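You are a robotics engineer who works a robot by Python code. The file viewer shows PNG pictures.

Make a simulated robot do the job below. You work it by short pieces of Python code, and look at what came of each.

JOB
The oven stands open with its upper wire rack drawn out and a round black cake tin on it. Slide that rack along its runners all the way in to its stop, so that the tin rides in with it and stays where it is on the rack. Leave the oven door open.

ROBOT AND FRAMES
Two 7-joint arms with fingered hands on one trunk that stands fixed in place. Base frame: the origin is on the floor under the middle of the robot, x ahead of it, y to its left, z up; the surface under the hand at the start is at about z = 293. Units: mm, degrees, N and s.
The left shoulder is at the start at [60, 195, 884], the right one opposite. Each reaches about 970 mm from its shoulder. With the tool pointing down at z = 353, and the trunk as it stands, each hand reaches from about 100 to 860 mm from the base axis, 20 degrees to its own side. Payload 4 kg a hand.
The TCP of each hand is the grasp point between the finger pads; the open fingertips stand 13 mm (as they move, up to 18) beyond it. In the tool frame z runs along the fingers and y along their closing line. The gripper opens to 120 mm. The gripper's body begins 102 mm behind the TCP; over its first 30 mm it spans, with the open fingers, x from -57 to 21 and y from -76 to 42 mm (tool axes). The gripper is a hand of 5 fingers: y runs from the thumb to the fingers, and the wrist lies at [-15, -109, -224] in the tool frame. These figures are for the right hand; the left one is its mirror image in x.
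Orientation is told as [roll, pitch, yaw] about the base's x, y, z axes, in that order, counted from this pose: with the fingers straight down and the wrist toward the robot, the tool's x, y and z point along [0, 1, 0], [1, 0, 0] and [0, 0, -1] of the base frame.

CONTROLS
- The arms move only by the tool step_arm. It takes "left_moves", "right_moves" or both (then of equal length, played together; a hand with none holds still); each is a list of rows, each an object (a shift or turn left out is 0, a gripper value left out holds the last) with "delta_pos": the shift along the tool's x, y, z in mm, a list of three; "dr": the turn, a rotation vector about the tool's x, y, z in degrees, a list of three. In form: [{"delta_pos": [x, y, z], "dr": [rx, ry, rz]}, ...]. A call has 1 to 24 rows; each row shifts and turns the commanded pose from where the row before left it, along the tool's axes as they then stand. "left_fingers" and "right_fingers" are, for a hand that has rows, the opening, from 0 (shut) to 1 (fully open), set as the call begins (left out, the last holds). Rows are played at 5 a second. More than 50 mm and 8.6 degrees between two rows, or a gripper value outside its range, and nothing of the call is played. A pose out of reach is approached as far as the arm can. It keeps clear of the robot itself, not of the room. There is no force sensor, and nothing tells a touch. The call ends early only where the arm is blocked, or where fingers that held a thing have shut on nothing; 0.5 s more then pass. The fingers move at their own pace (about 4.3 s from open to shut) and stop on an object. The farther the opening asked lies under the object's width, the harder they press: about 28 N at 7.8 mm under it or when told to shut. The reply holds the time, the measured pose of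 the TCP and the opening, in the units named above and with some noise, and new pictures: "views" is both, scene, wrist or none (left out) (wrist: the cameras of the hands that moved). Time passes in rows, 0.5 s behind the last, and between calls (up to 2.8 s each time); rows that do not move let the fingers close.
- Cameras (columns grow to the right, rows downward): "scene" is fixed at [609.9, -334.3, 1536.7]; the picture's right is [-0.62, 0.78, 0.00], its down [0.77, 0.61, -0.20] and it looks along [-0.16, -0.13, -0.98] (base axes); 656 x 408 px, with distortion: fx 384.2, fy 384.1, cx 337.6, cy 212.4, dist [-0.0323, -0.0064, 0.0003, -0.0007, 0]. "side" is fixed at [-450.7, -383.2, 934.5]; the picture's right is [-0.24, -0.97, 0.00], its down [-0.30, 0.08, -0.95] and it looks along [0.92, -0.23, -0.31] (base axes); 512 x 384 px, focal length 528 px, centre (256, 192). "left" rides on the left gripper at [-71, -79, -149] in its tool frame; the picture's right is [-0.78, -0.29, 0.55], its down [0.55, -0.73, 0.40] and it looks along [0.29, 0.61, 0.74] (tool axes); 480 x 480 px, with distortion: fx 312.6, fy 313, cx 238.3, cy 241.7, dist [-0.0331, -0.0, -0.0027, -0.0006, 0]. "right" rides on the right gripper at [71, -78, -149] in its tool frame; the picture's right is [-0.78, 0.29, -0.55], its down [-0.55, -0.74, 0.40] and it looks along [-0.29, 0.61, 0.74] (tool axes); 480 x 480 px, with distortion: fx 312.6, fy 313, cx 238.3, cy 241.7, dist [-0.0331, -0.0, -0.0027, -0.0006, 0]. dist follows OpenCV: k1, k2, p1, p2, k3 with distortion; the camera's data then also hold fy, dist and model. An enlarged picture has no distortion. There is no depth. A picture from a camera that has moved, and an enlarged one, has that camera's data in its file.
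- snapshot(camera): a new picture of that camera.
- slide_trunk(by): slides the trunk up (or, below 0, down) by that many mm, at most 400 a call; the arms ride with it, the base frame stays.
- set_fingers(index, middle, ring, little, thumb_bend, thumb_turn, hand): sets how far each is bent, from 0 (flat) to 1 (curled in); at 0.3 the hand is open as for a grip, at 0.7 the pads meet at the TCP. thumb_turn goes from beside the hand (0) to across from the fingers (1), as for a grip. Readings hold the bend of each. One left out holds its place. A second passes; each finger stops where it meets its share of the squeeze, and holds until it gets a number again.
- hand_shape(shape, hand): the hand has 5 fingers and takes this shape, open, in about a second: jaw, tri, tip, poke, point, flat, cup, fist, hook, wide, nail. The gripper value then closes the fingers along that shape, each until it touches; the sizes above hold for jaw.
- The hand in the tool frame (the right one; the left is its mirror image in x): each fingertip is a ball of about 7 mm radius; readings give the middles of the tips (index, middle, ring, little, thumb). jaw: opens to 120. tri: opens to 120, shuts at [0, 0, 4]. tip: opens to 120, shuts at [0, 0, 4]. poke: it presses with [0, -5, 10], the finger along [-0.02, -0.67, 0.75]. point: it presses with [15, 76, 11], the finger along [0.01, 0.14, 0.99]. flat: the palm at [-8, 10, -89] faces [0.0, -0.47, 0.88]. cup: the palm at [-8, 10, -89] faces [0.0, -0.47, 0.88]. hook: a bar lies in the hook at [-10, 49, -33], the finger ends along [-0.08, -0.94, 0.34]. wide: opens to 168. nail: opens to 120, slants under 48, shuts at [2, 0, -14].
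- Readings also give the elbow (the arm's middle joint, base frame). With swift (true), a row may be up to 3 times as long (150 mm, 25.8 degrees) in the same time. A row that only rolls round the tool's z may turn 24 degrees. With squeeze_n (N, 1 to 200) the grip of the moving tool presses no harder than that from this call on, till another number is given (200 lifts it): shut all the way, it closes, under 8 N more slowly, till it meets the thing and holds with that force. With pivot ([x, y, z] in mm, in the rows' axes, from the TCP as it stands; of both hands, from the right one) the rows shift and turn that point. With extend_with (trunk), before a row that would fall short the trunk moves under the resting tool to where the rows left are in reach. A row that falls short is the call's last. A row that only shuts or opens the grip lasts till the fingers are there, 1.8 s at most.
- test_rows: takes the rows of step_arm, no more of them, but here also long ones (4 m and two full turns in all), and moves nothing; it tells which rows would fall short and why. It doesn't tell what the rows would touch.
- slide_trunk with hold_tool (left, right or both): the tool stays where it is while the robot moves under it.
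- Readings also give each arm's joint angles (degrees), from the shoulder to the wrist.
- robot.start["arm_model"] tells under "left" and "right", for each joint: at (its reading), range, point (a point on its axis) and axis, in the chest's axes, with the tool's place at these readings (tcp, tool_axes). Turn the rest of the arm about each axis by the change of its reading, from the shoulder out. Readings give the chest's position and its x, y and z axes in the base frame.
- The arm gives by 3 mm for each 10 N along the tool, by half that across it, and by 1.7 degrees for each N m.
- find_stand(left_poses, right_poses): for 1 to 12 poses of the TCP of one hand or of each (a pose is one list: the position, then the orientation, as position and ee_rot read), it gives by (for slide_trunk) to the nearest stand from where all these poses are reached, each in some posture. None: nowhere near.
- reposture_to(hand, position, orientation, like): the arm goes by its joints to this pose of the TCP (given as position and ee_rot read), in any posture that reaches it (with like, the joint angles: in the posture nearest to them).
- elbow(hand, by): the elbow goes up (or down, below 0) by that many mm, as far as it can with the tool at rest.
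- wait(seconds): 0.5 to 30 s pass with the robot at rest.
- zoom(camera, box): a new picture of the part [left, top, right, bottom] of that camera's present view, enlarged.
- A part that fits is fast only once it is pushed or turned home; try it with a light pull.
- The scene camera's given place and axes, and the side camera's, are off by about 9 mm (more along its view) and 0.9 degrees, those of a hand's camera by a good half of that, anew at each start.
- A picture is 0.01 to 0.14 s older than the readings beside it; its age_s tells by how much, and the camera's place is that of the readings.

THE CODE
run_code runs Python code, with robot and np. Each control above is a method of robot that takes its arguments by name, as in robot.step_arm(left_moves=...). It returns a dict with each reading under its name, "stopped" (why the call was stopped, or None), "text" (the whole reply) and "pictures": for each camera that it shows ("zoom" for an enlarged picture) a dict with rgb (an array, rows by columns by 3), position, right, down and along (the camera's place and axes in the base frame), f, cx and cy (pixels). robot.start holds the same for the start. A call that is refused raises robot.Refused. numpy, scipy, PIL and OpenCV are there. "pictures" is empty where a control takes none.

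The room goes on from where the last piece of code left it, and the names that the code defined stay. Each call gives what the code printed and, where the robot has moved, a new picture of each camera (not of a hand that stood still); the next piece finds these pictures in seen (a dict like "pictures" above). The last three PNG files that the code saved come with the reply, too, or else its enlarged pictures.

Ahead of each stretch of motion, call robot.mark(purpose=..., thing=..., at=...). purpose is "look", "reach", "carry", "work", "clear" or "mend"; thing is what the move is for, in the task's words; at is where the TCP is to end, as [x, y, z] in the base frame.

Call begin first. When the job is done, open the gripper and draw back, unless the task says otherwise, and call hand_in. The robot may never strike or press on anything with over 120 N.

Request:
begin()

```text
The code runs in /workdir/runs/start0.
time: 0.0
left_position: [593.3, -78.7, 798.6]
left_ee_rot: [0.3, 0.2, -0.1]
left_finger_gap: 119.7
left_shape: jaw
left_bend: [0.3, 0.3, 0.3, 0.3, 0.3, 0.97]
left_fingertips: [[-5.9, 67.2, 4.9], [11.0, 66.9, 5.6], [28.2, 67.5, 0.3], [42.6, 69.4, -18.3], [-0.1, -66.7, 2.8]]
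left_joint angles: [-79.3, 57.8, -57.7, 96.9, 16.1, 26.4, 26.1]
left_elbow: [147.0, -27.2, 1147.1]
right_position: [193.2, -596.2, 695.5]
right_ee_rot: [0.1, 0.0, 0.0]
right_finger_gap: 119.7
right_shape: jaw
right_bend: [0.3, 0.3, 0.3, 0.3, 0.3, 0.97]
right_fingertips: [[5.9, 67.1, 5.1], [-11.8, 66.8, 5.2], [-28.8, 68.4, 0.0], [-42.5, 68.8, -19.0], [0.2, -66.2, 1.5]]
right_joint angles: [76.2, 4.7, -3.6, 112.6, 48.1, 47.4, -115.4]
right_elbow: [74.8, -374.7, 1188.2]
trunk travel left (down, up): [-306.0, 284.0]
chest position: [0.8, -2.0, 883.6]
chest axes: [[1.0, -0.0004, -0.0009], [0.0004, 1.0, 0.002], [0.0009, -0.002, 1.0]]
at 0 s; pictures: scene, right, left, side
```

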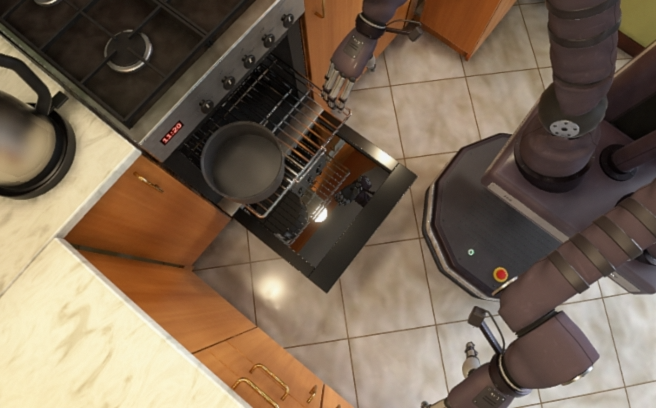

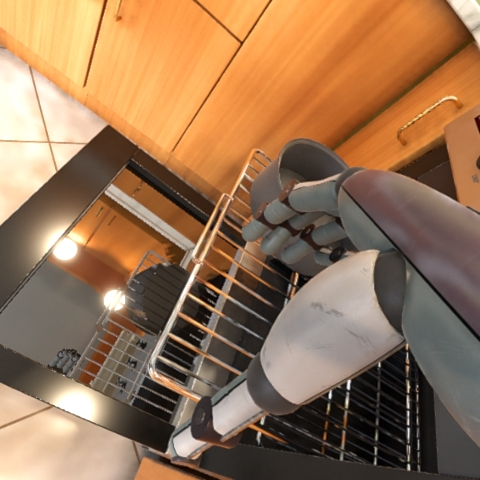

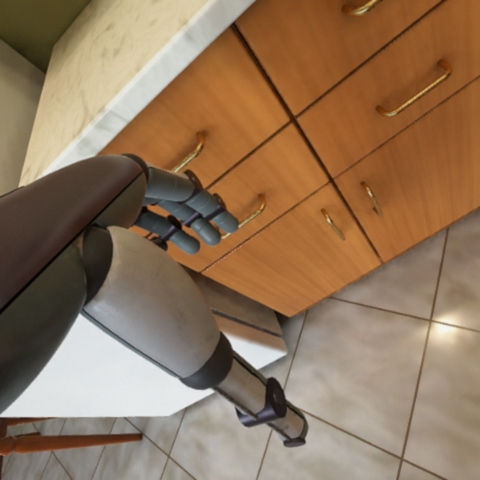

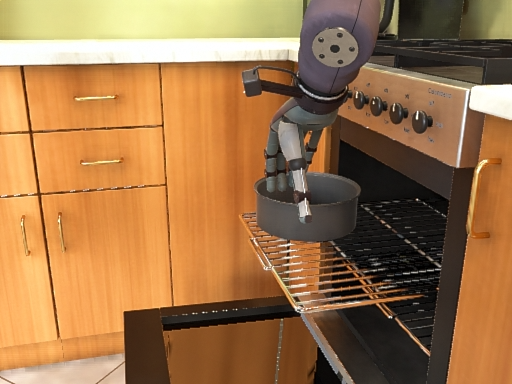

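```python
from PIL import Image
import cv2
S=robot.start
print(S.keys())
for k,p in S['pictures'].items():
    print(k,{a:b for a,b in p.items() if a!='rgb'})
    Image.fromarray(p['rgb']).save(f'start_{k}.png')
print(S['arm_model'])
z1=robot.zoom(camera='scene',box=[160,20,440,300])['pictures']['zoom']
z2=robot.zoom(camera='side',box=[220,130,480,350])['pictures']['zoom']
z3=robot.zoom(camera='right',box=[100,120,440,460])['pictures']['zoom']
for n,z in zip('123',(z1,z2,z3)):
    print(z['rgb'].shape,{a:b for a,b in z.items() if a!='rgb'})
    Image.fromarray(z['rgb']).save(f'z{n}.png')
```

```text
dict_keys(['stopped', 'text', 'time', 'left_position', 'left_ee_rot', 'left_finger_gap', 'left_shape', 'left_bend', 'left_fingertips', 'left_joint angles', 'left_elbow', 'right_position', 'right_ee_rot', 'right_finger_gap', 'right_shape', 'right_bend', 'right_fingertips', 'right_joint angles', 'right_elbow', 'trunk travel left (down, up)', 'chest position', 'chest axes', 'pictures', 'arm_model'])
scene {'position': array([ 609.9, -334.3, 1536.7]), 'right': array([-0.6206,  0.7842,  0.    ]), 'down': array([ 0.7675,  0.6074, -0.2048]), 'along': array([-0.1606, -0.1271, -0.9788]), 'f': 384.2, 'cx': 337.6, 'cy': 212.4, 'fy': 384.1, 'dist': array([-0.0323, -0.0064,  0.0003, -0.0007,  0.    ]), 'model': 'radial', 'age_s': 0.1}
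right {'position': array([ 115.9, -526.5,  844.8]), 'right': array([ 0.2911, -0.7859,  0.5455]), 'down': array([-0.735 , -0.5487, -0.3984]), 'along': array([ 0.6124, -0.2851, -0.7374]), 'f': 312.6, 'cx': 238.3, 'cy': 241.7, 'fy': 313.0, 'dist': array([-0.0331, -0.    , -0.0027, -0.0006,  0.    ]), 'model': 'radial', 'age_s': 0.103}
left {'position': array([ 516. , -149.7,  948.5]), 'right': array([-0.2913, -0.7837, -0.5485]), 'down': array([-0.7343,  0.5507, -0.3968]), 'along': array([ 0.613 ,  0.2872, -0.736 ]), 'f': 312.6, 'cx': 238.3, 'cy': 241.7, 'fy': 313.0, 'dist': array([-0.0331, -0.    , -0.0027, -0.0006,  0.    ]), 'model': 'radial', 'age_s': 0.114}
side {'position': array([-450.7, -383.2,  934.5]), 'right': array([-0.2446, -0.9696,  0.    ]), 'down': array([-0.3047,  0.0769, -0.9493]), 'along': array([ 0.9205, -0.2322, -0.3142]), 'f': 527.5, 'cx': 256.0, 'cy': 192.0, 'age_s': 0.098}
{'left': {'at': [-79.32, 57.82, -57.71, 96.91, 16.11, 26.44, 26.08], 'range': [[-129.0, 129.0], [-84.0, 118.0], [-147.0, 147.0], [2.0, 147.0], [-164.0, 164.0], [-115.0, 115.0], [-172.0, 172.0]], 'point': [[59.4, 139.1, -156.1], [59.2, 196.4, 0.0], [75.7, 133.3, 83.1], [147.6, -24.2, 262.8], [254.6, -70.1, 236.9], [483.9, -59.3, 140.1], [526.0, -59.5, 84.3]], 'axis': [[-0.0008, 0.3447, 0.9387], [0.9827, 0.174, -0.063], [-0.1562, 0.5971, -0.7868], [0.4411, 0.7549, 0.4853], [-0.8586, 0.1975, 0.4732], [0.3513, 0.8988, 0.2622], [-0.6025, 0.0026, 0.7982]], 'slides': [False, False, False, False, False, False, False], 'tcp': [592.7, -75.0, -83.4], 'tool_axes': [[0.0005, 1.0, -0.0029], [1.0, -0.0005, 0.0008], [0.0008, -0.0029, -1.0]]}, 'right': {'at': [76.21, 4.66, -3.62, 112.59, 48.07, 47.41, -115.43], 'range': [[-129.0, 129.0], [-84.0, 118.0], [-147.0, 147.0], [2.0, 147.0], [-164.0, 164.0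], [-115.0, 115.0], [-172.0, 172.0]], 'point': [[59.4, -136.2, -155.5], [59.2, -192.9, 0.7], [61.2, -236.7, 96.9], [72.4, -372.5, 305.9], [93.2, -475.3, 249.1], [83.8, -608.0, 38.5], [126.0, -608.1, -17.4]], 'axis': [[0.0008, 0.3411, -0.9401], [0.9711, 0.2241, 0.0821], [0.0186, -0.414, 0.9101], [0.9842, 0.1679, 0.0563], [0.1555, -0.667, -0.7287], [0.7208, -0.4278, 0.5454], [0.6025, -0.0023, -0.7981]], 'slides': [False, False, False, False, False, False, False], 'tcp': [192.6, -593.6, -185.2], 'tool_axes': [[0.0, 1.0, -0.0029], [1.0, 0.0, 0.0009], [0.0009, -0.0029, -1.0]]}}
(412, 656, 3) {'position': array([ 609.9, -334.3, 1536.7]), 'right': array([-0.6206,  0.7842,  0.    ]), 'down': array([ 0.7675,  0.6074, -0.2048]), 'along': array([-0.1606, -0.1271, -0.9788]), 'f': 556.6, 'cx': 383.5, 'cy': 283.6, 'age_s': 0.1}
(384, 512, 3) {'position': array([-450.7, -383.2,  934.5]), 'right': array([-0.2446, -0.9696,  0.    ]), 'down': array([-0.3047,  0.0769, -0.9493]), 'along': array([ 0.9205, -0.2322, -0.3142]), 'f': 920.8, 'cx': 91.9, 'cy': 108.2, 'age_s': 0.098}
(480, 480, 3) {'position': array([ 115.9, -526.5,  844.8]), 'right': array([ 0.2911, -0.7859,  0.5455]), 'down': array([-0.735 , -0.5487, -0.3984]), 'along': array([ 0.6124, -0.2851, -0.7374]), 'f': 426.6, 'cx': 193.7, 'cy': 168.9, 'age_s': 0.103}
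at 0 s; pictures: z1.png, z2.png, z3.png
```

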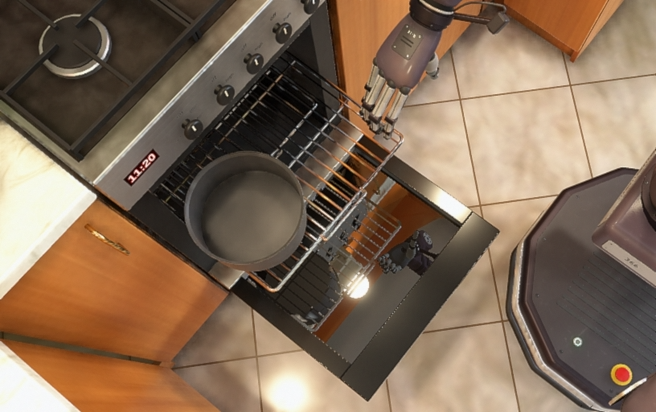

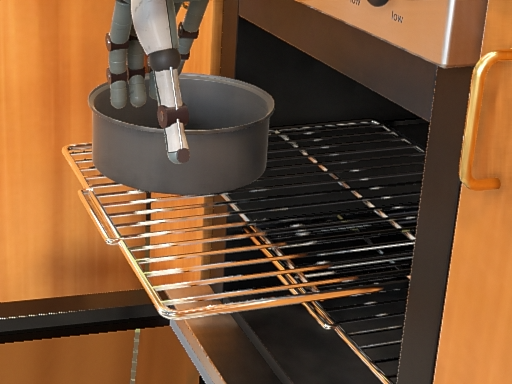

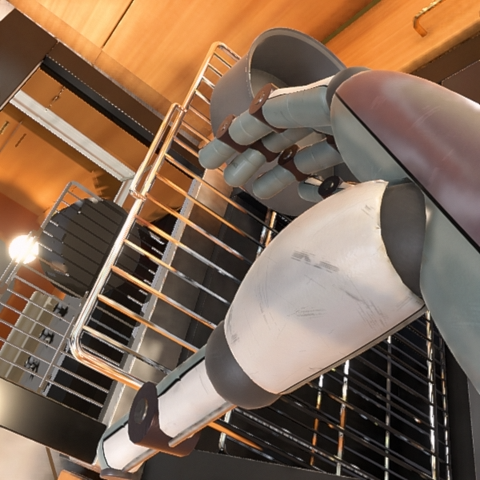

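```python
def Z(cam,box,name,scale=1):
    z=robot.zoom(camera=cam,box=box)['pictures']['zoom']
    im=Image.fromarray(z['rgb'])
    if scale!=1: im=im.resize((int(im.width*scale),int(im.height*scale)),Image.LANCZOS)
    im.save(name+'.png'); z['scale']=scale
    print(name,z['rgb'].shape,z['f'],z['cx'],z['cy'])
    return z
def ray(p,u,v):
    s=p.get('scale',1); u=(u+.5)/s-.5; v=(v+.5)/s-.5
    K=np.array([[p['f'],0,p['cx']],[0,p.get('fy',p['f']),p['cy']],[0,0,1]])
    d=p.get('dist',np.zeros(5))
    x,y=cv2.undistortPoints(np.array([[[u,v]]],float),K,np.array(d,float))[0,0]
    r=x*np.array(p['right'])+y*np.array(p['down'])+np.array(p['along'])
    return np.array(p['position'],float),r/np.linalg.norm(r)
def tri(*obs):
    A=np.zeros((3,3));b=np.zeros(3);R=[ray(*o) for o in obs]
    for o,d in R:
        M=np.eye(3)-np.outer(d,d);A+=M;b+=M@o
    X=np.linalg.solve(A,b)
    return X.round(1),[round(float(np.linalg.norm(np.cross(X-o,d))),1) for o,d in R]
def proj(p,X):
    X=np.atleast_2d(np.array(X,float))-p['position']
    c=np.stack([X@p['right'],X@p['down'],X@p['along']],1)
    K=np.array([[p['f'],0,p['cx']],[0,p.get('fy',p['f']),p['cy']],[0,0,1]])
    uv=cv2.projectPoints(c,np.zeros(3),np.zeros(3),K,np.array(p.get('dist',np.zeros(5)),float))[0][:,0]
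    s=p.get('scale',1)
    return (uv+.5)*s-.5
def onplane(p,u,v,ax,val):
    o,d=ray(p,u,v);return (o+d*(val-o[ax])/d[ax]).round(1)
a=Z('scene',[215,90,375,230],'a',2)
b=Z('side',[230,195,390,325],'b',2)
c=Z('right',[120,130,320,410],'c',2)
```

```text
a (412, 656, 3) 1122.5 453.2 360.1
b (384, 512, 3) 1558.2 96.5 -8.9
c (480, 480, 3) 529.2 271.4 189.7
at 0 s; pictures: a.png, b.png, c.png
```

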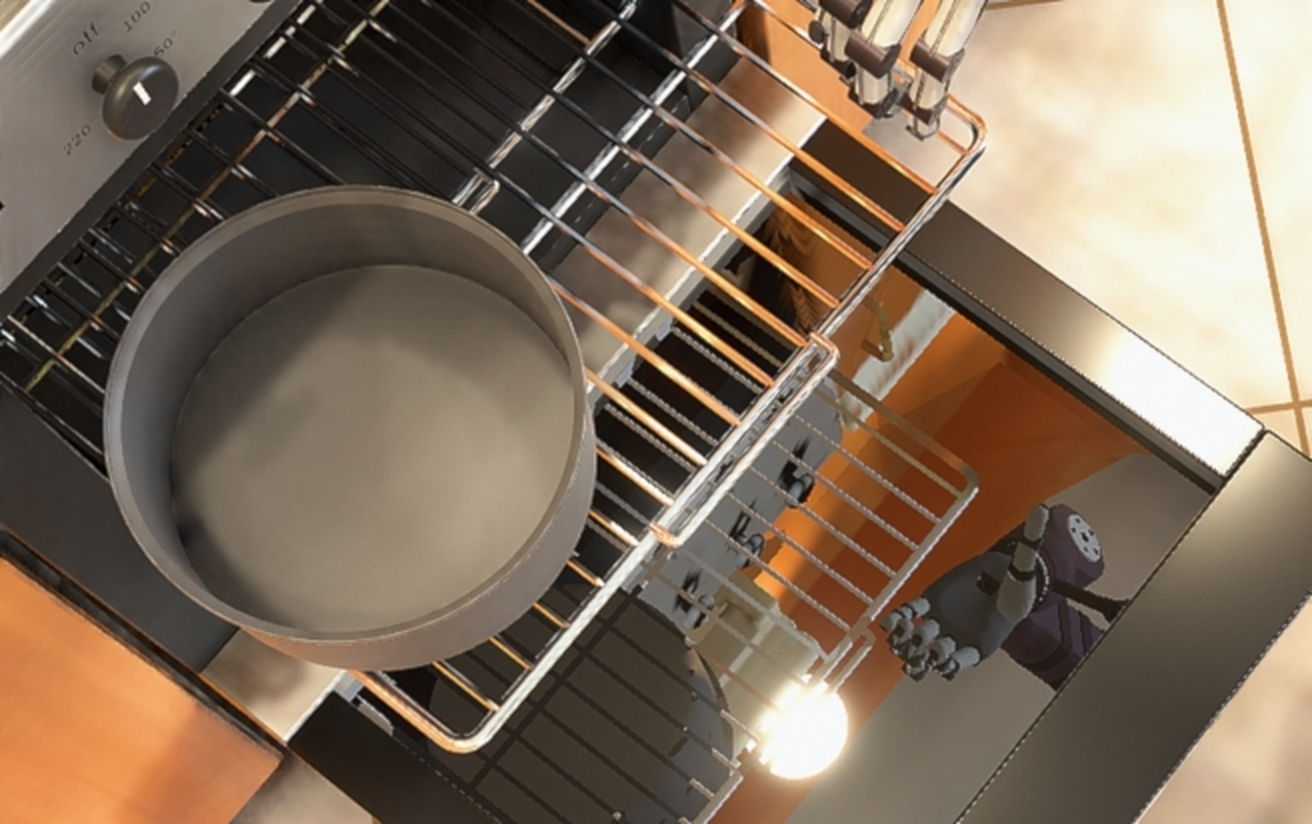

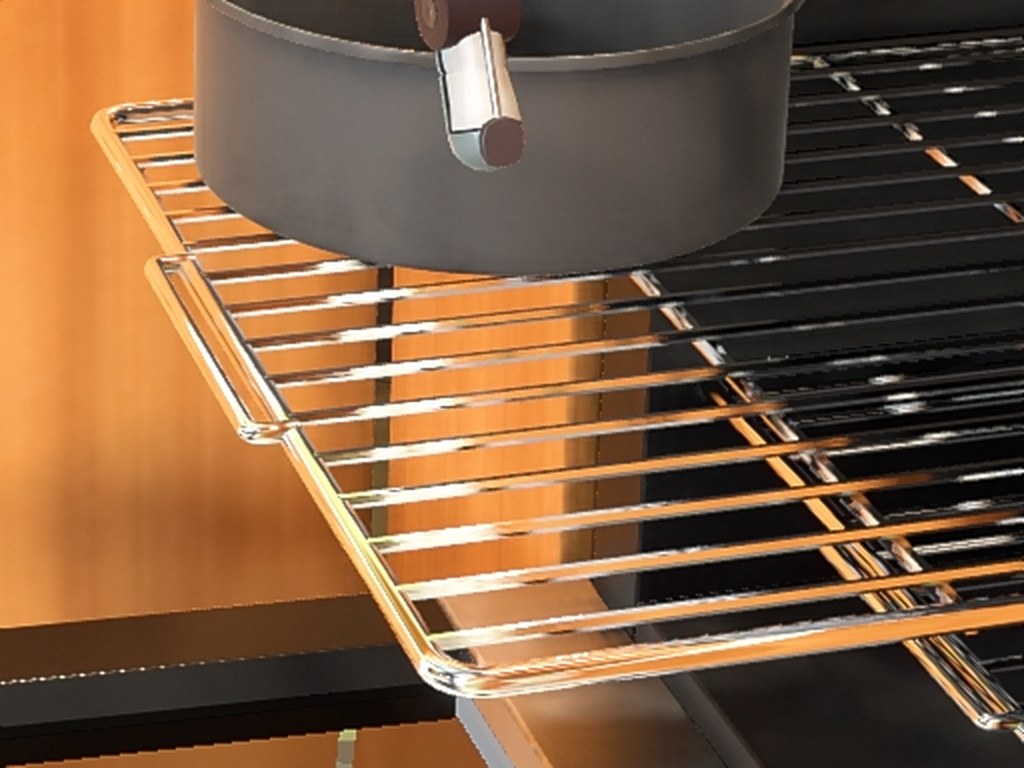

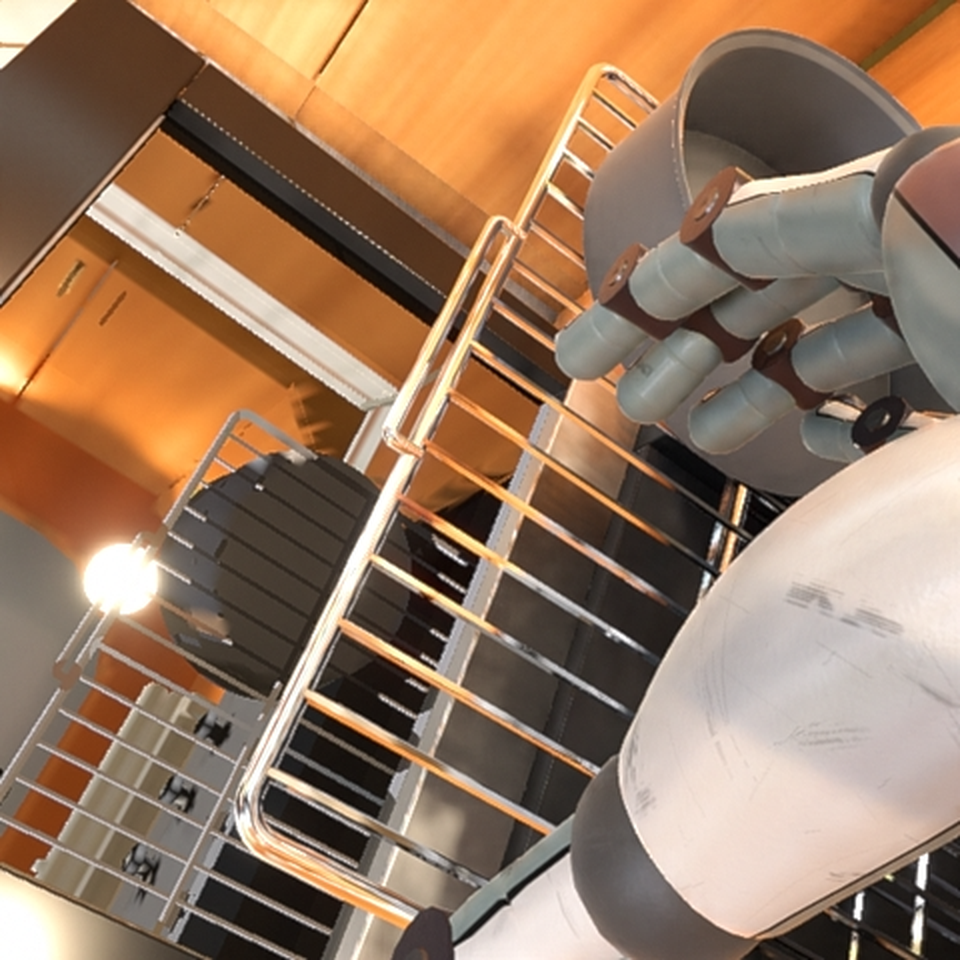

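```python
pts={'near corner':((a,978,127),(b,445,680),(c,247,835)),
'far corner':((a,462,745),(b,103,118),(c,603,71)),
'loop near outer':((a,832,352),(b,251,434),(c,391,437)),
'loop far outer':((a,672,540),(b,153,266),(c,498,222)),
'loop near root':((a,815,338),(b,290,428),(c,414,449)),
'loop far root':((a,655,527),(b,183,261),(c,518,234)),
}
for k,o in pts.items():
    print(k,tri(*o),'| ab',tri(o[0],o[1])[0],'ac',tri(o[0],o[2])[0],'bc',tri(o[1],o[2])[0])
print('lower loop near outer',tri((a,495,186),(b,987,722)))
d=Z('side',[300,60,512,384],'d',2)
e=Z('scene',[130,30,340,230],'e',2)
f=Z('right',[240,260,480,480],'f',2)
```

```text
near corner (array([ 187.5, -615.7,  527.6]), [6.9, 7.4, 7.4]) | ab [ 193.4 -615.4  528.4] ac [ 184.1 -624.2  508.7] bc [ 178.9 -609.4  536.8]
far corner (array([ 578.6, -615.3,  528.9]), [2.7, 7.7, 7.3]) | ab [ 580.3 -612.8  534.5] ac [ 579.5 -619.9  520.3] bc [ 541.6 -606.5  548. ]
loop near outer (array([ 323.7, -601.2,  528.8]), [3.9, 6.5, 6.7]) | ab [ 327.8 -599.8  531.9] ac [ 323.3 -606.1  517.9] bc [ 309.3 -595.7  540.7]
loop far outer (array([ 443.5, -601.3,  529.8]), [3.4, 7.0, 6.7]) | ab [ 446.4 -599.5  534.3] ac [ 443.7 -605.7  521. ] bc [ 420.8 -594.7  544.5]
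loop near root (array([ 323.6, -611.7,  529.7]), [3.8, 5.5, 6.0]) | ab [ 327.5 -610.9  532.5] ac [ 323.3 -616.   519.6] bc [ 309.8 -605.9  541. ]
loop far root (array([ 443.7, -611.3,  530.6]), [3.4, 6.9, 6.5]) | ab [ 446.6 -609.5  534.9] ac [ 444.  -615.8  522.1] bc [ 421.2 -604.3  545.2]
lower loop near outer (array([ 329.5, -841.6,  399.3]), [0.9, 0.9])
d (384, 512, 3) 625.2 208.6 156.4
e (412, 656, 3) 776.5 539.1 375.7
f (480, 480, 3) 593.9 -3.3 -5.0
at 0 s; pictures: d.png, e.png, f.png
```

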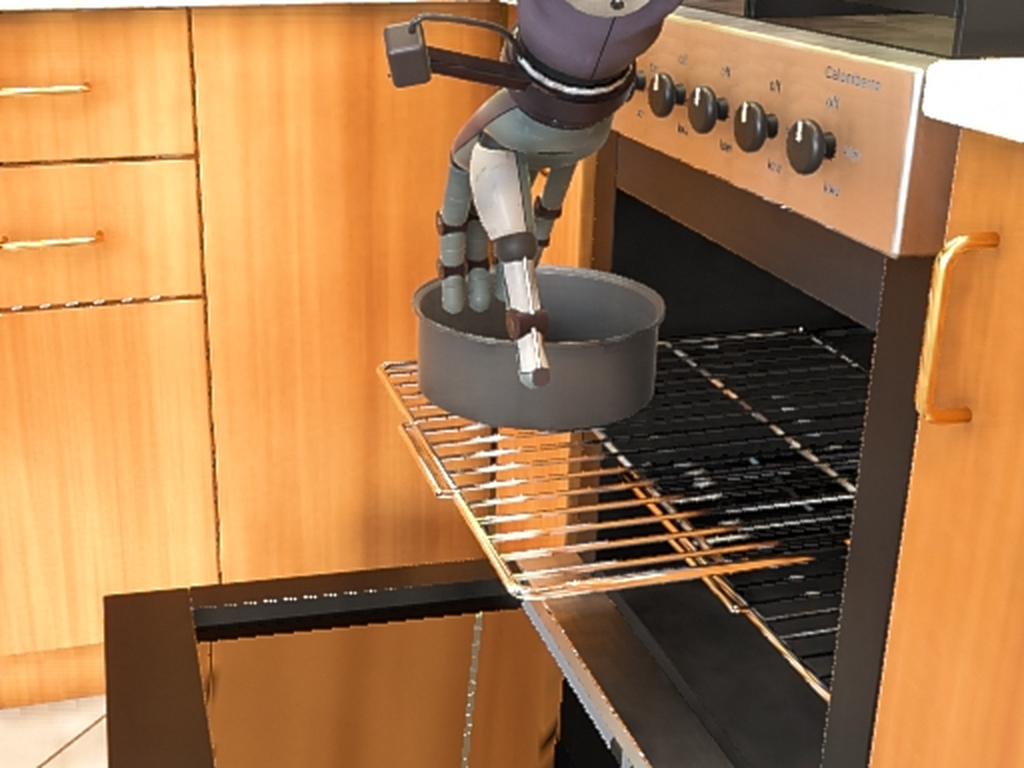

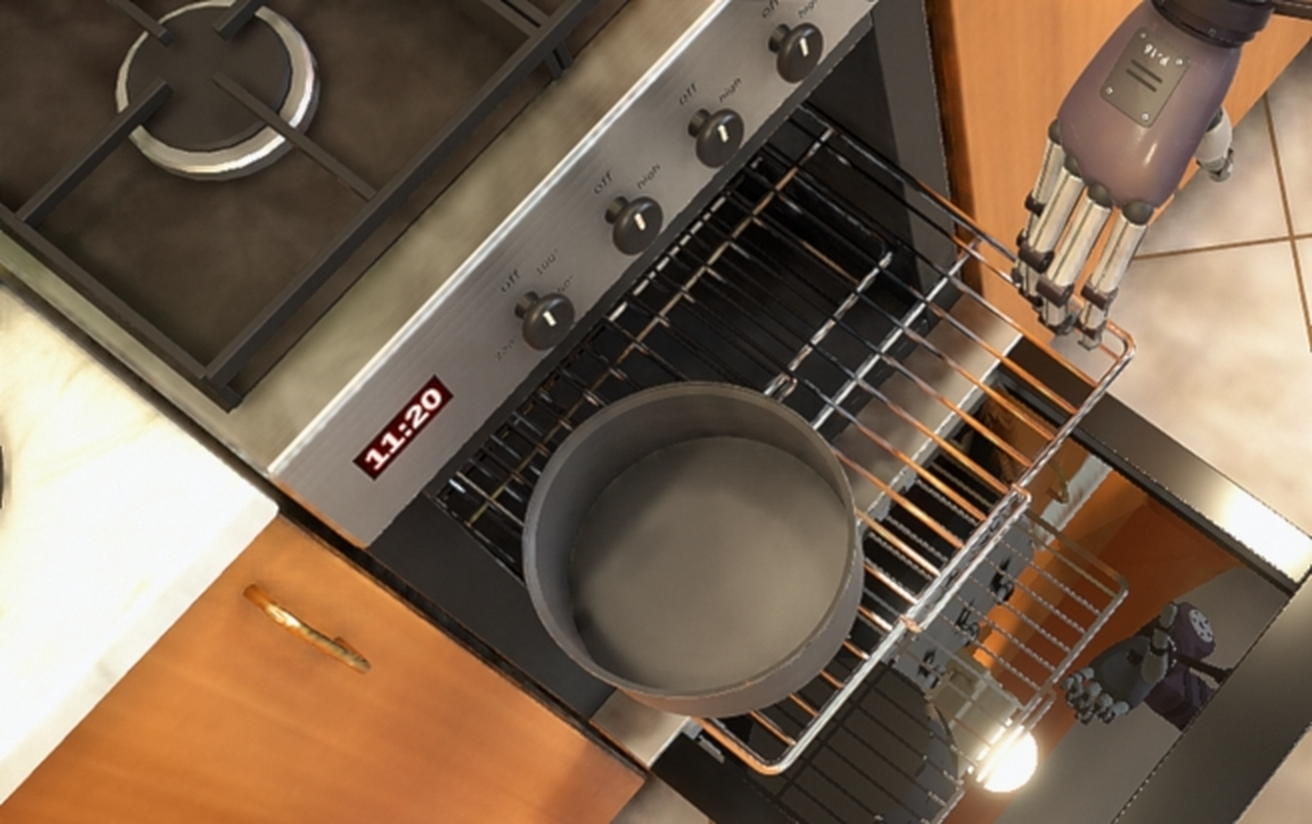

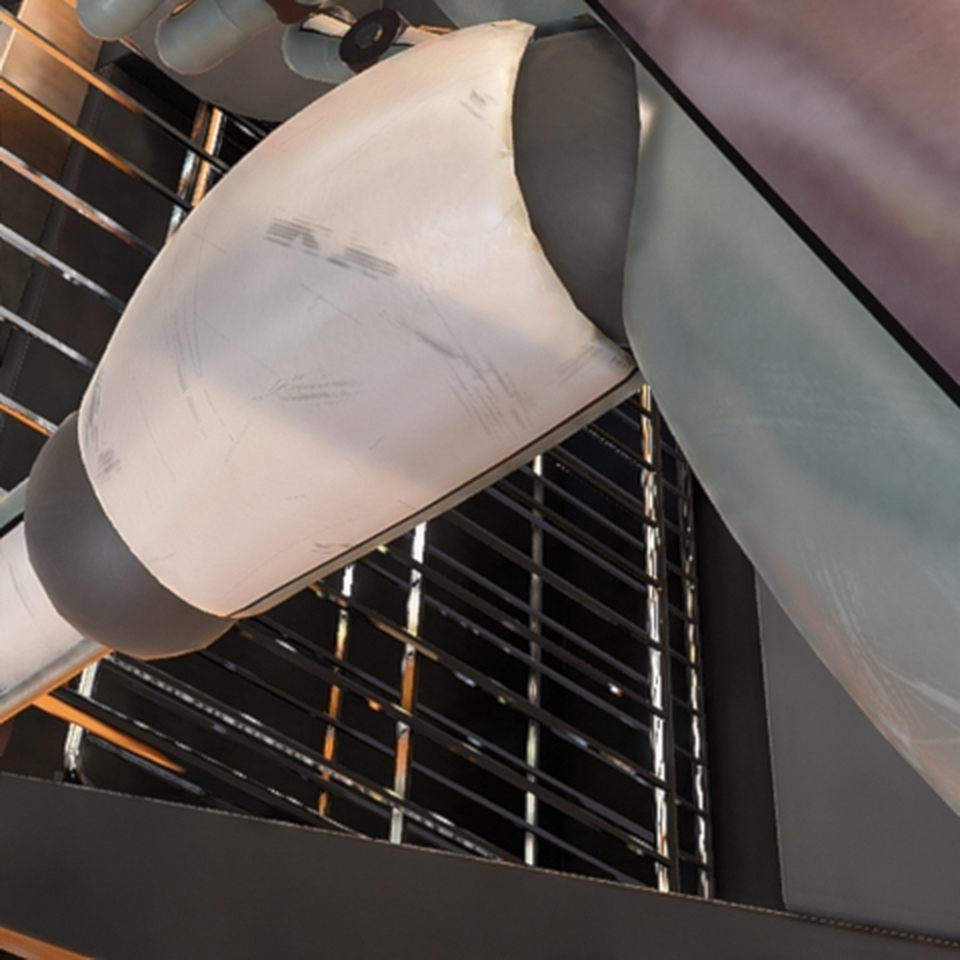

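```python
from scipy.spatial.transform import Rotation as Ro
from PIL import ImageDraw
R0=np.array([[0,1,0],[1,0,0],[0,0,-1]],float).T
def Rof(e): return Ro.from_euler('xyz',e,degrees=True).as_matrix()@R0
def Eof(R): return Ro.from_matrix(R@R0.T).as_euler('xyz',degrees=True)
def tipsW(r,h='right'): return np.array(r[h+'_position'])+np.array(r[h+'_fingertips'])@Rof(r[h+'_ee_rot']).T
T=tipsW(S);print(T)
def draw(z,name,P,rad=None,col='lime'):
    im=Image.open(name+'.png').convert('RGB');D=ImageDraw.Draw(im)
    for X in np.atleast_2d(P):
        u,v=proj(z,X)[0]; r=3 if rad is None else rad*z['f']*z.get('scale',1)/((X-z['position'])@z['along'])
        D.ellipse([u-r,v-r,u+r,v+r],outline=col)
    im.save(name+'.png')
g=Z('side',[250,150,340,230],'g',2);draw(g,'g',T,7)
h=Z('scene',[305,45,395,125],'h',2);draw(h,'h',T,7)
i=Z('right',[100,180,400,480],'i',2);draw(i,'i',T,7)
for z in (g,h,i): print(proj(z,T).round())
print('panel low far',tri((e,366,547),(d,612,130)))
print('door far outer',tri((z1,368,400),(d,105,596)))
print('opening top far',tri((e,425,493),(d,616,190)))
print('knob',tri((e,548,320),(d,625,80)), tri((e,637,225),(d,660,95)),tri((e,719,137),(d,701,108)),tri((e,799,52),(d,748,125)))
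```

```text
[[ 260.3        -590.29110781  690.41030521]
 [ 260.         -607.99090632  690.27941305]
 [ 261.6        -624.99995614  695.44973454]
 [ 262.         -638.73309651  714.42579461]
 [ 127.         -595.99738231  694.00035135]]
g (384, 512, 3) 2532.1 68.8 201.6
h (412, 656, 3) 1948.4 264.2 855.8
i (480, 480, 3) 483.5 220.5 96.5
[[313. 398.]
 [423. 391.]
 [526. 348.]
 [612. 224.]
 [639. 681.]]
[[598. 648.]
 [540. 604.]
 [479. 557.]
 [430. 484.]
 [922. 225.]]
[[476. 151.]
 [535. 195.]
 [605. 221.]
 [706. 221.]
 [270. 825.]]
panel low far (array([ 626.6, -830.3,  726. ]), [11.5, 11.5])
door far outer (array([ 630.3, -355.5,  308.4]), [5.1, 5.1])
opening top far (array([ 586.1, -833.9,  685.1]), [3.4, 3.4])
knob (array([ 479.8, -787.1,  798. ]), [0.7, 0.7]) (array([ 411. , -786.7,  796.5]), [0.3, 0.3]) (array([ 345.4, -787.2,  796.7]), [0.1, 0.1]) (array([ 279.7, -787.8,  795.6]), [0.3, 0.3])
at 0 s; pictures: g.png, h.png, i.png
```

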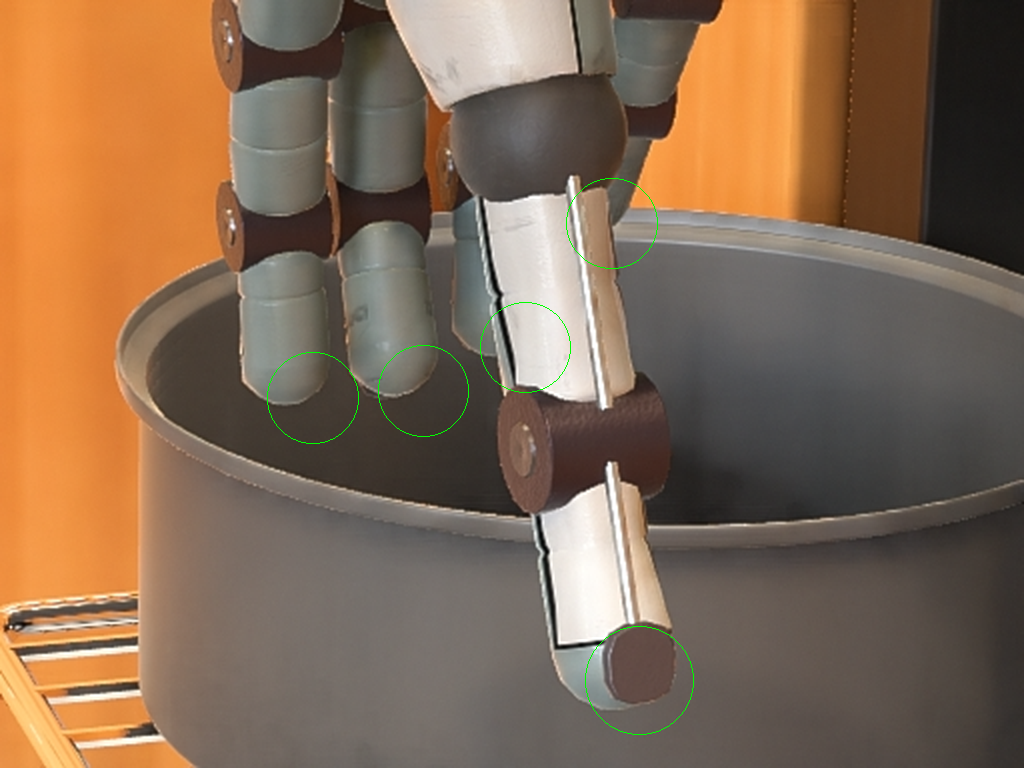

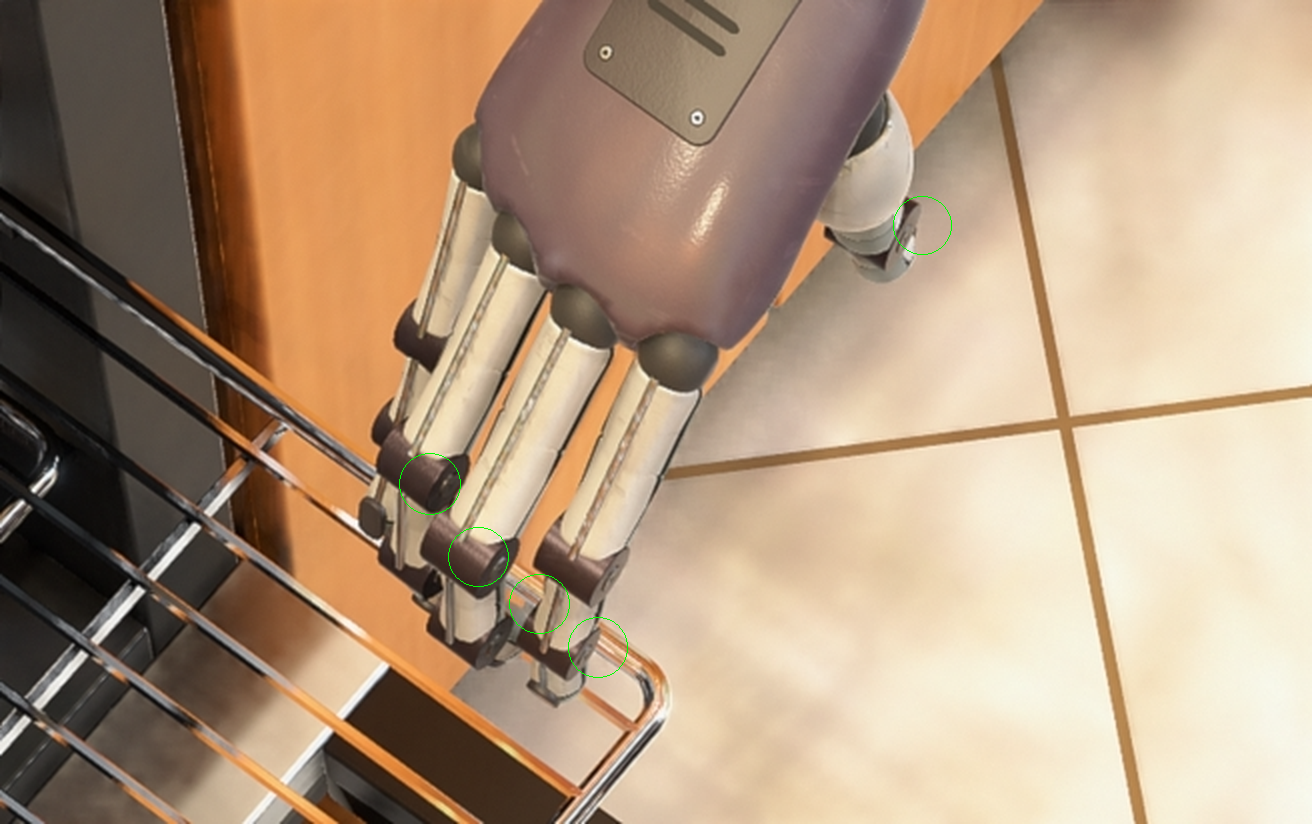

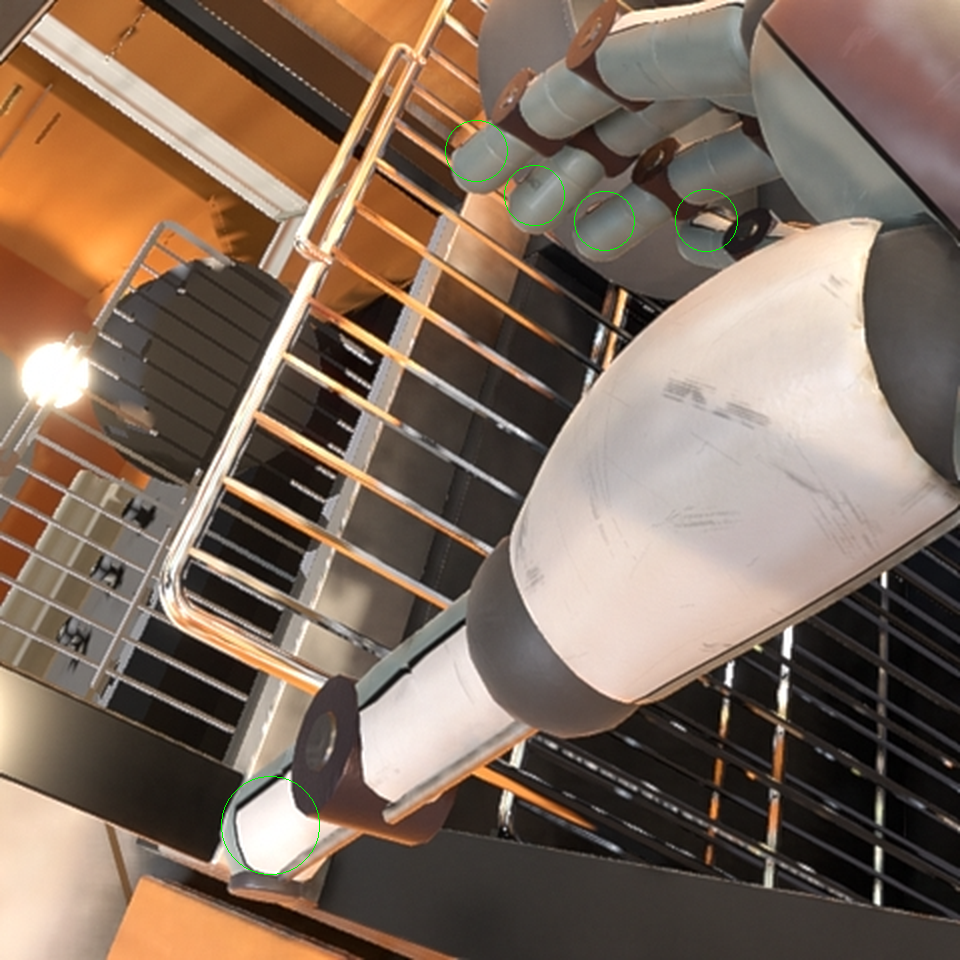

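```python
from scipy.optimize import least_squares
for z in (a,e,h,z1): z['cam']='scene'
for z in (b,d,g,z2): z['cam']='side'
for z in (c,f,i,z3): z['cam']='right'
CAMS=['scene','side','right']
def corr(p,x=None):
    x=CAL[p['cam']] if x is None else x
    q=dict(p);A=np.stack([p['right'],p['down'],p['along']],1)
    q['position']=p['position']+A@x[:3]
    B=A@Ro.from_rotvec(x[3:],degrees=True).as_matrix()
    q['right'],q['down'],q['along']=B.T
    return q
known=[(g,284,362,T[0]),(g,391,354,T[1]),(g,495,312,T[2]),(g,606,657,T[4]),
(h,558,678,T[0]),(h,884,252,T[4]),
(i,481,163,T[0]),(i,535,203,T[1]),(i,603,231,T[2]),(i,704,237,T[3]),(i,268,838,T[4])]
free=dict(pts)
free['lowloop']=((a,495,186),(b,987,722))
free['door far outer']=((z1,368,400),(d,105,596),(c,78,-12))[:2]
free['door far joint']=((z1,349,385),(d,190,588),(c,207,62))[1:]
names=list(free)
def BA():
    X0=np.concatenate([np.zeros(18)]+[tri(*free[n])[0] for n in names])
    def res(x):
        C={k:x[6*j:6*j+6] for j,k in enumerate(CAMS)};r=[]
        for k in CAMS:
            s=.55 if k=='right' else 1
            r+=list(C[k]/(s*np.array([5,5,8,.55,.55,.55])))
        def one(p,u,v,X,sig):
            q=corr(p,C[p['cam']]);dd=(X-q['position'])@q['along']
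            return list((proj(q,X)[0]-[u,v])*dd/(q['f']*q.get('scale',1))/sig)
        for p,u,v,X in known: r+=one(p,u,v,X,1.2)
        P={n:x[18+3*j:21+3*j] for j,n in enumerate(names)}
        for n in names:
            for p,u,v in free[n]: r+=one(p,u,v,P[n],2.5 if 'corner' in n or 'door' in n else 1.0)
        r+=[(P['near corner'][2]-P['far corner'][2])/1.5]
        return np.array(r)
    s=least_squares(res,X0)
    print(s.cost)
    cov=np.linalg.inv(s.jac.T@s.jac);sd=np.sqrt(np.diag(cov))
    for j,n in enumerate(names): print(n,s.x[18+3*j:21+3*j].round(1),sd[18+3*j:21+3*j].round(1))
    return {k:s.x[6*j:6*j+6] for j,k in enumerate(CAMS)}
CAL=BA();print({k:v.round(2) for k,v in CAL.items()})
def tric(*o): return tri(*[(corr(p),u,v) for p,u,v in o])
print('opening top far',tric((e,425,493),(d,616,190)))
print('knobs',tric((e,548,320),(d,625,80)), tric((e,637,225),(d,660,95)),tric((e,719,137),(d,701,108)),tric((e,799,52),(d,748,125)))
print('panel near low corner',tric((z1,327,-2),(d,893,255)))
for y in (-805,-815,-825): print(y,onplane(corr(d),893,255,1,y),onplane(corr(e),366,547,1,y),onplane(corr(d),876,332,1,y),onplane(corr(e),425,493,1,y))
print('tin rim',[onplane(corr(a),u,v,2,605) for u,v in [(105,420),(345,185),(585,400),(345,640)]])
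print('side rails',[onplane(corr(e),u,v,2,527) for u,v in [(1115,328),(975,225),(805,108),(755,765),(700,722),(520,578),(440,505)]])
```

```text
7.560628941268803
near corner [ 181.2 -614.   530.4] [1.8 1.8 2.5]
far corner [ 569.  -614.3  530.3] [3.4 2.1 2.5]
loop near outer [ 316.  -599.7  531.9] [1.4 1.1 1.8]
loop far outer [ 434.7 -600.1  532.2] [2.  1.2 1.9]
loop near root [ 315.9 -610.   532.7] [1.4 1.1 1.8]
loop far root [ 435. -610.  533.] [2.  1.2 1.9]
lowloop [ 316.9 -838.4  401.4] [2.  2.4 3.3]
door far outer [ 619.6 -357.7  307.7] [4.5 2.9 5.4]
door far joint [ 623.5 -436.1  303. ] [10.1  2.7  8.5]
{'scene': array([ 2.59, -1.87, -1.51,  0.22,  0.37,  0.11]), 'side': array([ 2.71,  1.04,  8.03, -0.28,  0.2 ,  0.05]), 'right': array([ 0.01, -2.38, -1.04,  0.01, -0.07, -0.16])}
opening top far (array([ 575.6, -835.2,  679.4]), [2.8, 2.8])
knobs (array([ 469.3, -788.4,  791.9]), [0.6, 0.6]) (array([ 399.9, -787.3,  791.2]), [0.7, 0.7]) (array([ 334. , -787. ,  792.1]), [0.6, 0.6]) (array([ 268.1, -786.8,  791.9]), [0.7, 0.7])
panel near low corner (array([ 145.2, -811.1,  736. ]), [3.7, 3.7])
-805 [ 131.9 -805.   742.2] [ 619.4 -805.   742.5] [ 138.5 -805.   695.1] [ 577.  -805.   736.2]
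-815 [ 145.7 -815.   737.7] [ 619.7 -815.   725.6] [ 152.4 -815.   689.4] [ 576.4 -815.   719.2]
-825 [ 159.5 -825.   733.2] [ 619.9 -825.   708.7] [ 166.4 -825.   683.8] [ 575.8 -825.   702.2]
tin rim [array([ 558.4, -809.9,  605. ]), array([ 410.2, -800.6,  605. ]), array([ 421.5, -651.4,  605. ]), array([ 568.2, -662.5,  605. ])]
side rails [array([ 176.9, -631. ,  527. ]), array([ 176. , -759.1,  527. ]), array([ 179.8, -915.5,  527. ]), array([ 573.9, -625.1,  527. ]), array([ 574.3, -673. ,  527. ]), array([ 574.1, -835.3,  527. ]), array([ 569.2, -913.9,  527. ])]
at 0 s; pictures: none, as the robot has not moved
```

```python
j=Z('scene',[150,125,270,225],'j',2);j['cam']='scene'
im=np.array(Image.open('j.png')).astype(float)/255
Image.fromarray((im**0.6*255).astype('uint8')).save('j.png')
k=Z('side',[245,115,425,250],'k',2);k['cam']='side'
im=np.array(Image.open('k.png')).astype(float)/255
Image.fromarray((im**0.6*255).astype('uint8')).save('k.png')
l=Z('right',[230,80,480,330],'l',2);l['cam']='right'
```

```text
j (412, 656, 3) 1566.4 851.8 360.0
k (384, 512, 3) 1500.5 31.3 219.0
l (480, 480, 3) 583.3 15.4 309.2
at 0 s; pictures: j.png, k.png, l.png
```

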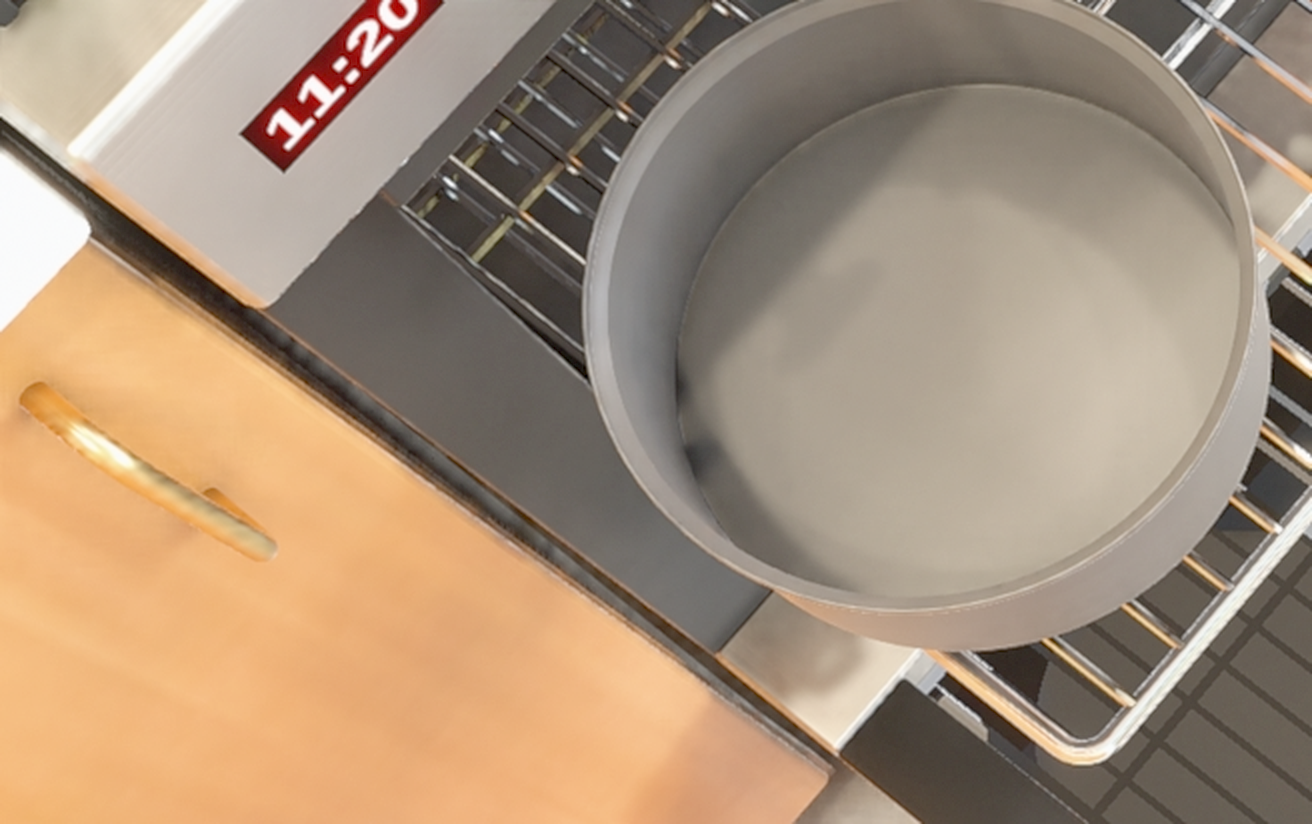

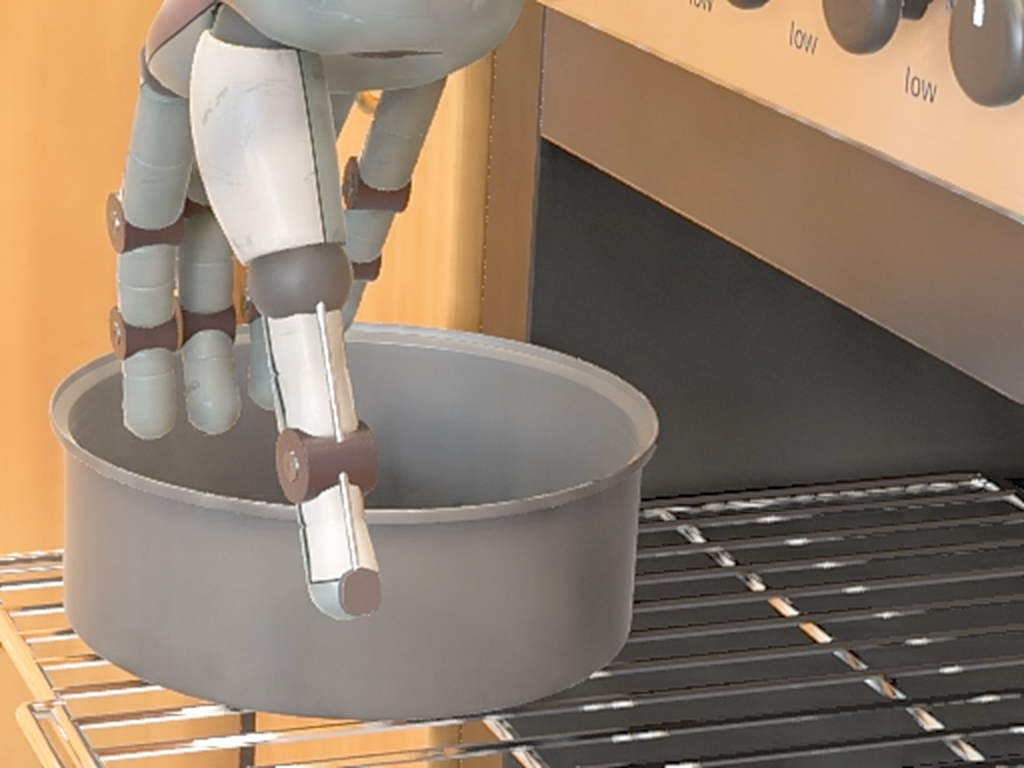

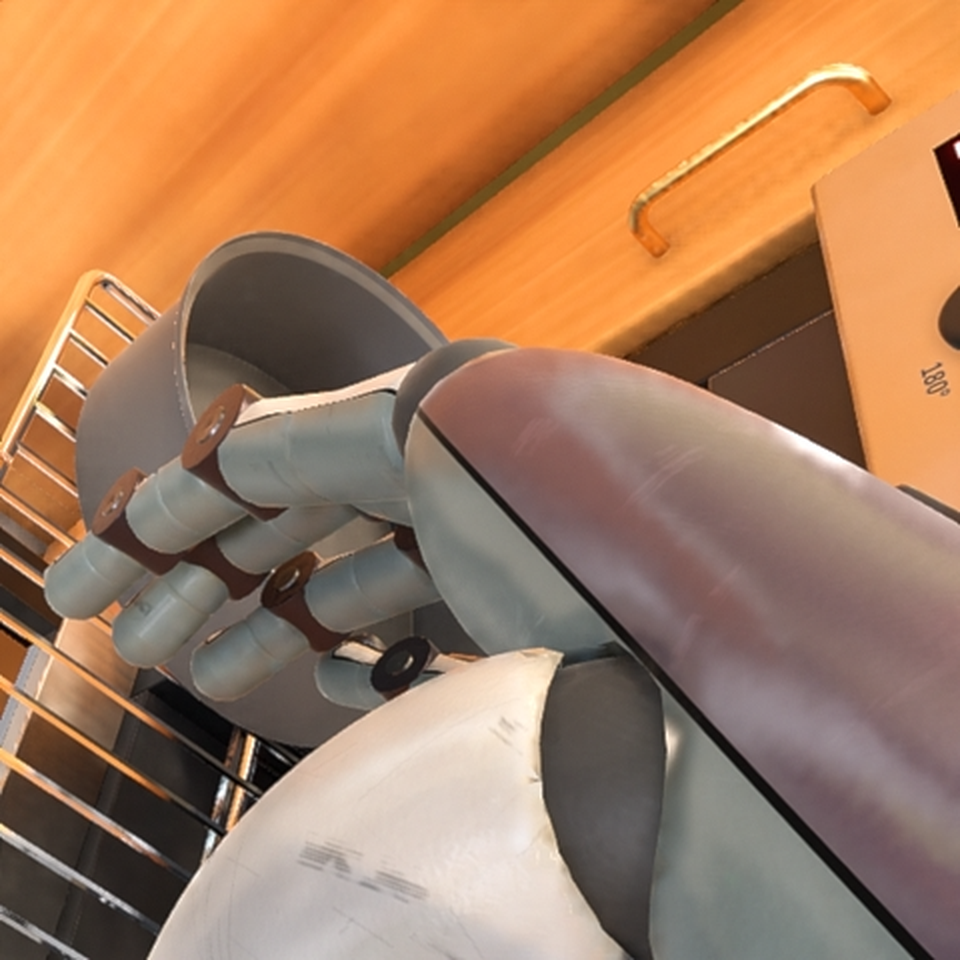

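```python
def fitcirc(obs,x0):
    def res(x):
        r=[]
        th=np.linspace(0,2*np.pi,3000);C=np.c_[x[0]+x[3]*np.cos(th),x[1]+x[3]*np.sin(th),np.full_like(th,x[2])]
        for p,uv in obs:
            q=corr(p);P=proj(q,C);dd=(x[:3]-q['position'])@q['along']
            poly=P.astype(np.float32).reshape(-1,1,2)
            for u,v in uv: r.append(cv2.pointPolygonTest(poly,(float(u),float(v)),True)*dd/(q['f']*q.get('scale',1)))
        return np.array(r)
    s=least_squares(res,np.array(x0,float),diff_step=1e-3);return s.x.round(1),np.abs(s.fun).max().round(1)
print('rim',fitcirc([(a,[(105,420),(345,185),(585,400),(345,640)]),(j,[(584,305),(930,611),(1257,270),(700,549)]),(k,[(50,415),(659,425),(400,524),(400,325)]),(l,[(268,232),(180,320),(400,295)])],[489,-731,605,105]))
print('base',fitcirc([(j,[(965,651),(1271,350),(1150,590),(850,632)]),(k,[(380,718),(600,668),(100,655)])],[489,-731,535,100]))
cj,ck=corr(j),corr(k)
for y in (-825,-830,-835):
    print(y,'inner edge',[onplane(cj,u,v,1,y) for u,v in [(383,192),(402,208),(588,383)]],'outer edge',[onplane(cj,u,v,1,y) for u,v in [(268,310),(718,652)]],'top',onplane(ck,541,137,1,y))
print(tric((j,402,208),(k,541,137),(l,709,377)))
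print('near side',[onplane(corr(d),u,v,1,-832) for u,v in [(884,260),(876,332),(822,760),(935,262),(868,760)]])
print('near side scene',[onplane(corr(e),u,v,1,-832) for u,v in [(872,30),(905,170),(920,5),(945,170)]])
print('cross bars',[onplane(corr(e),u,v,2,530) for u,v in [(975,245),(830,135),(470,522)]], onplane(ck,985,480,2,532),onplane(ck,660,512,2,530),onplane(ck,495,720,2,530))
```

```text
rim (array([ 489.8, -730.4,  606.9,  105.1]), np.float64(2.1))
base (array([ 490.1, -729.6,  536.7,  100.5]), np.float64(0.8))
-825 inner edge [array([ 574.9, -825. ,  705.3]), array([ 574.6, -825. ,  692.5]), array([ 575.6, -825. ,  535.6])] outer edge [array([ 620.3, -825. ,  707.2]), array([ 620.1, -825. ,  292.6])] top [ 556.7 -825.   684.9]
-830 inner edge [array([ 574.6, -830. ,  696.8]), array([ 574.3, -830. ,  683.9]), array([ 575.3, -830. ,  525.4])] outer edge [array([ 620.4, -830. ,  698.7]), array([ 620.3, -830. ,  279.9])] top [ 568.2 -830.   682.1]
-835 inner edge [array([ 574.3, -835. ,  688.3]), array([ 574. , -835. ,  675.2]), array([ 574.9, -835. ,  515.2])] outer edge [array([ 620.6, -835. ,  690.3]), array([ 620.4, -835. ,  267.3])] top [ 579.6 -835.   679.3]
(array([ 574.3, -831.9,  680.7]), [0.1, 0.7, 0.8])
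near side [array([ 177. , -832. ,  724.8]), array([ 176.1, -832. ,  679.8]), array([ 177.1, -832. ,  369.5]), array([ 131.4, -832. ,  736.4]), array([ 129.9, -832. ,  405.5])]
near side scene [array([ 174.8, -832. ,  676.6]), array([ 168.3, -832. ,  515.4]), array([ 130.4, -832. ,  654.8]), array([ 128.1, -832. ,  466.1])]
cross bars [array([ 189.5, -748. ,  530. ]), array([ 186.5, -885.4,  530. ]), array([ 565.7, -887.7,  530. ])] [  562.6 -1026.8   532. ] [ 565.3 -887.   530. ] [ 395.  -748.8  530. ]
at 0 s; pictures: none, as the robot has not moved
```

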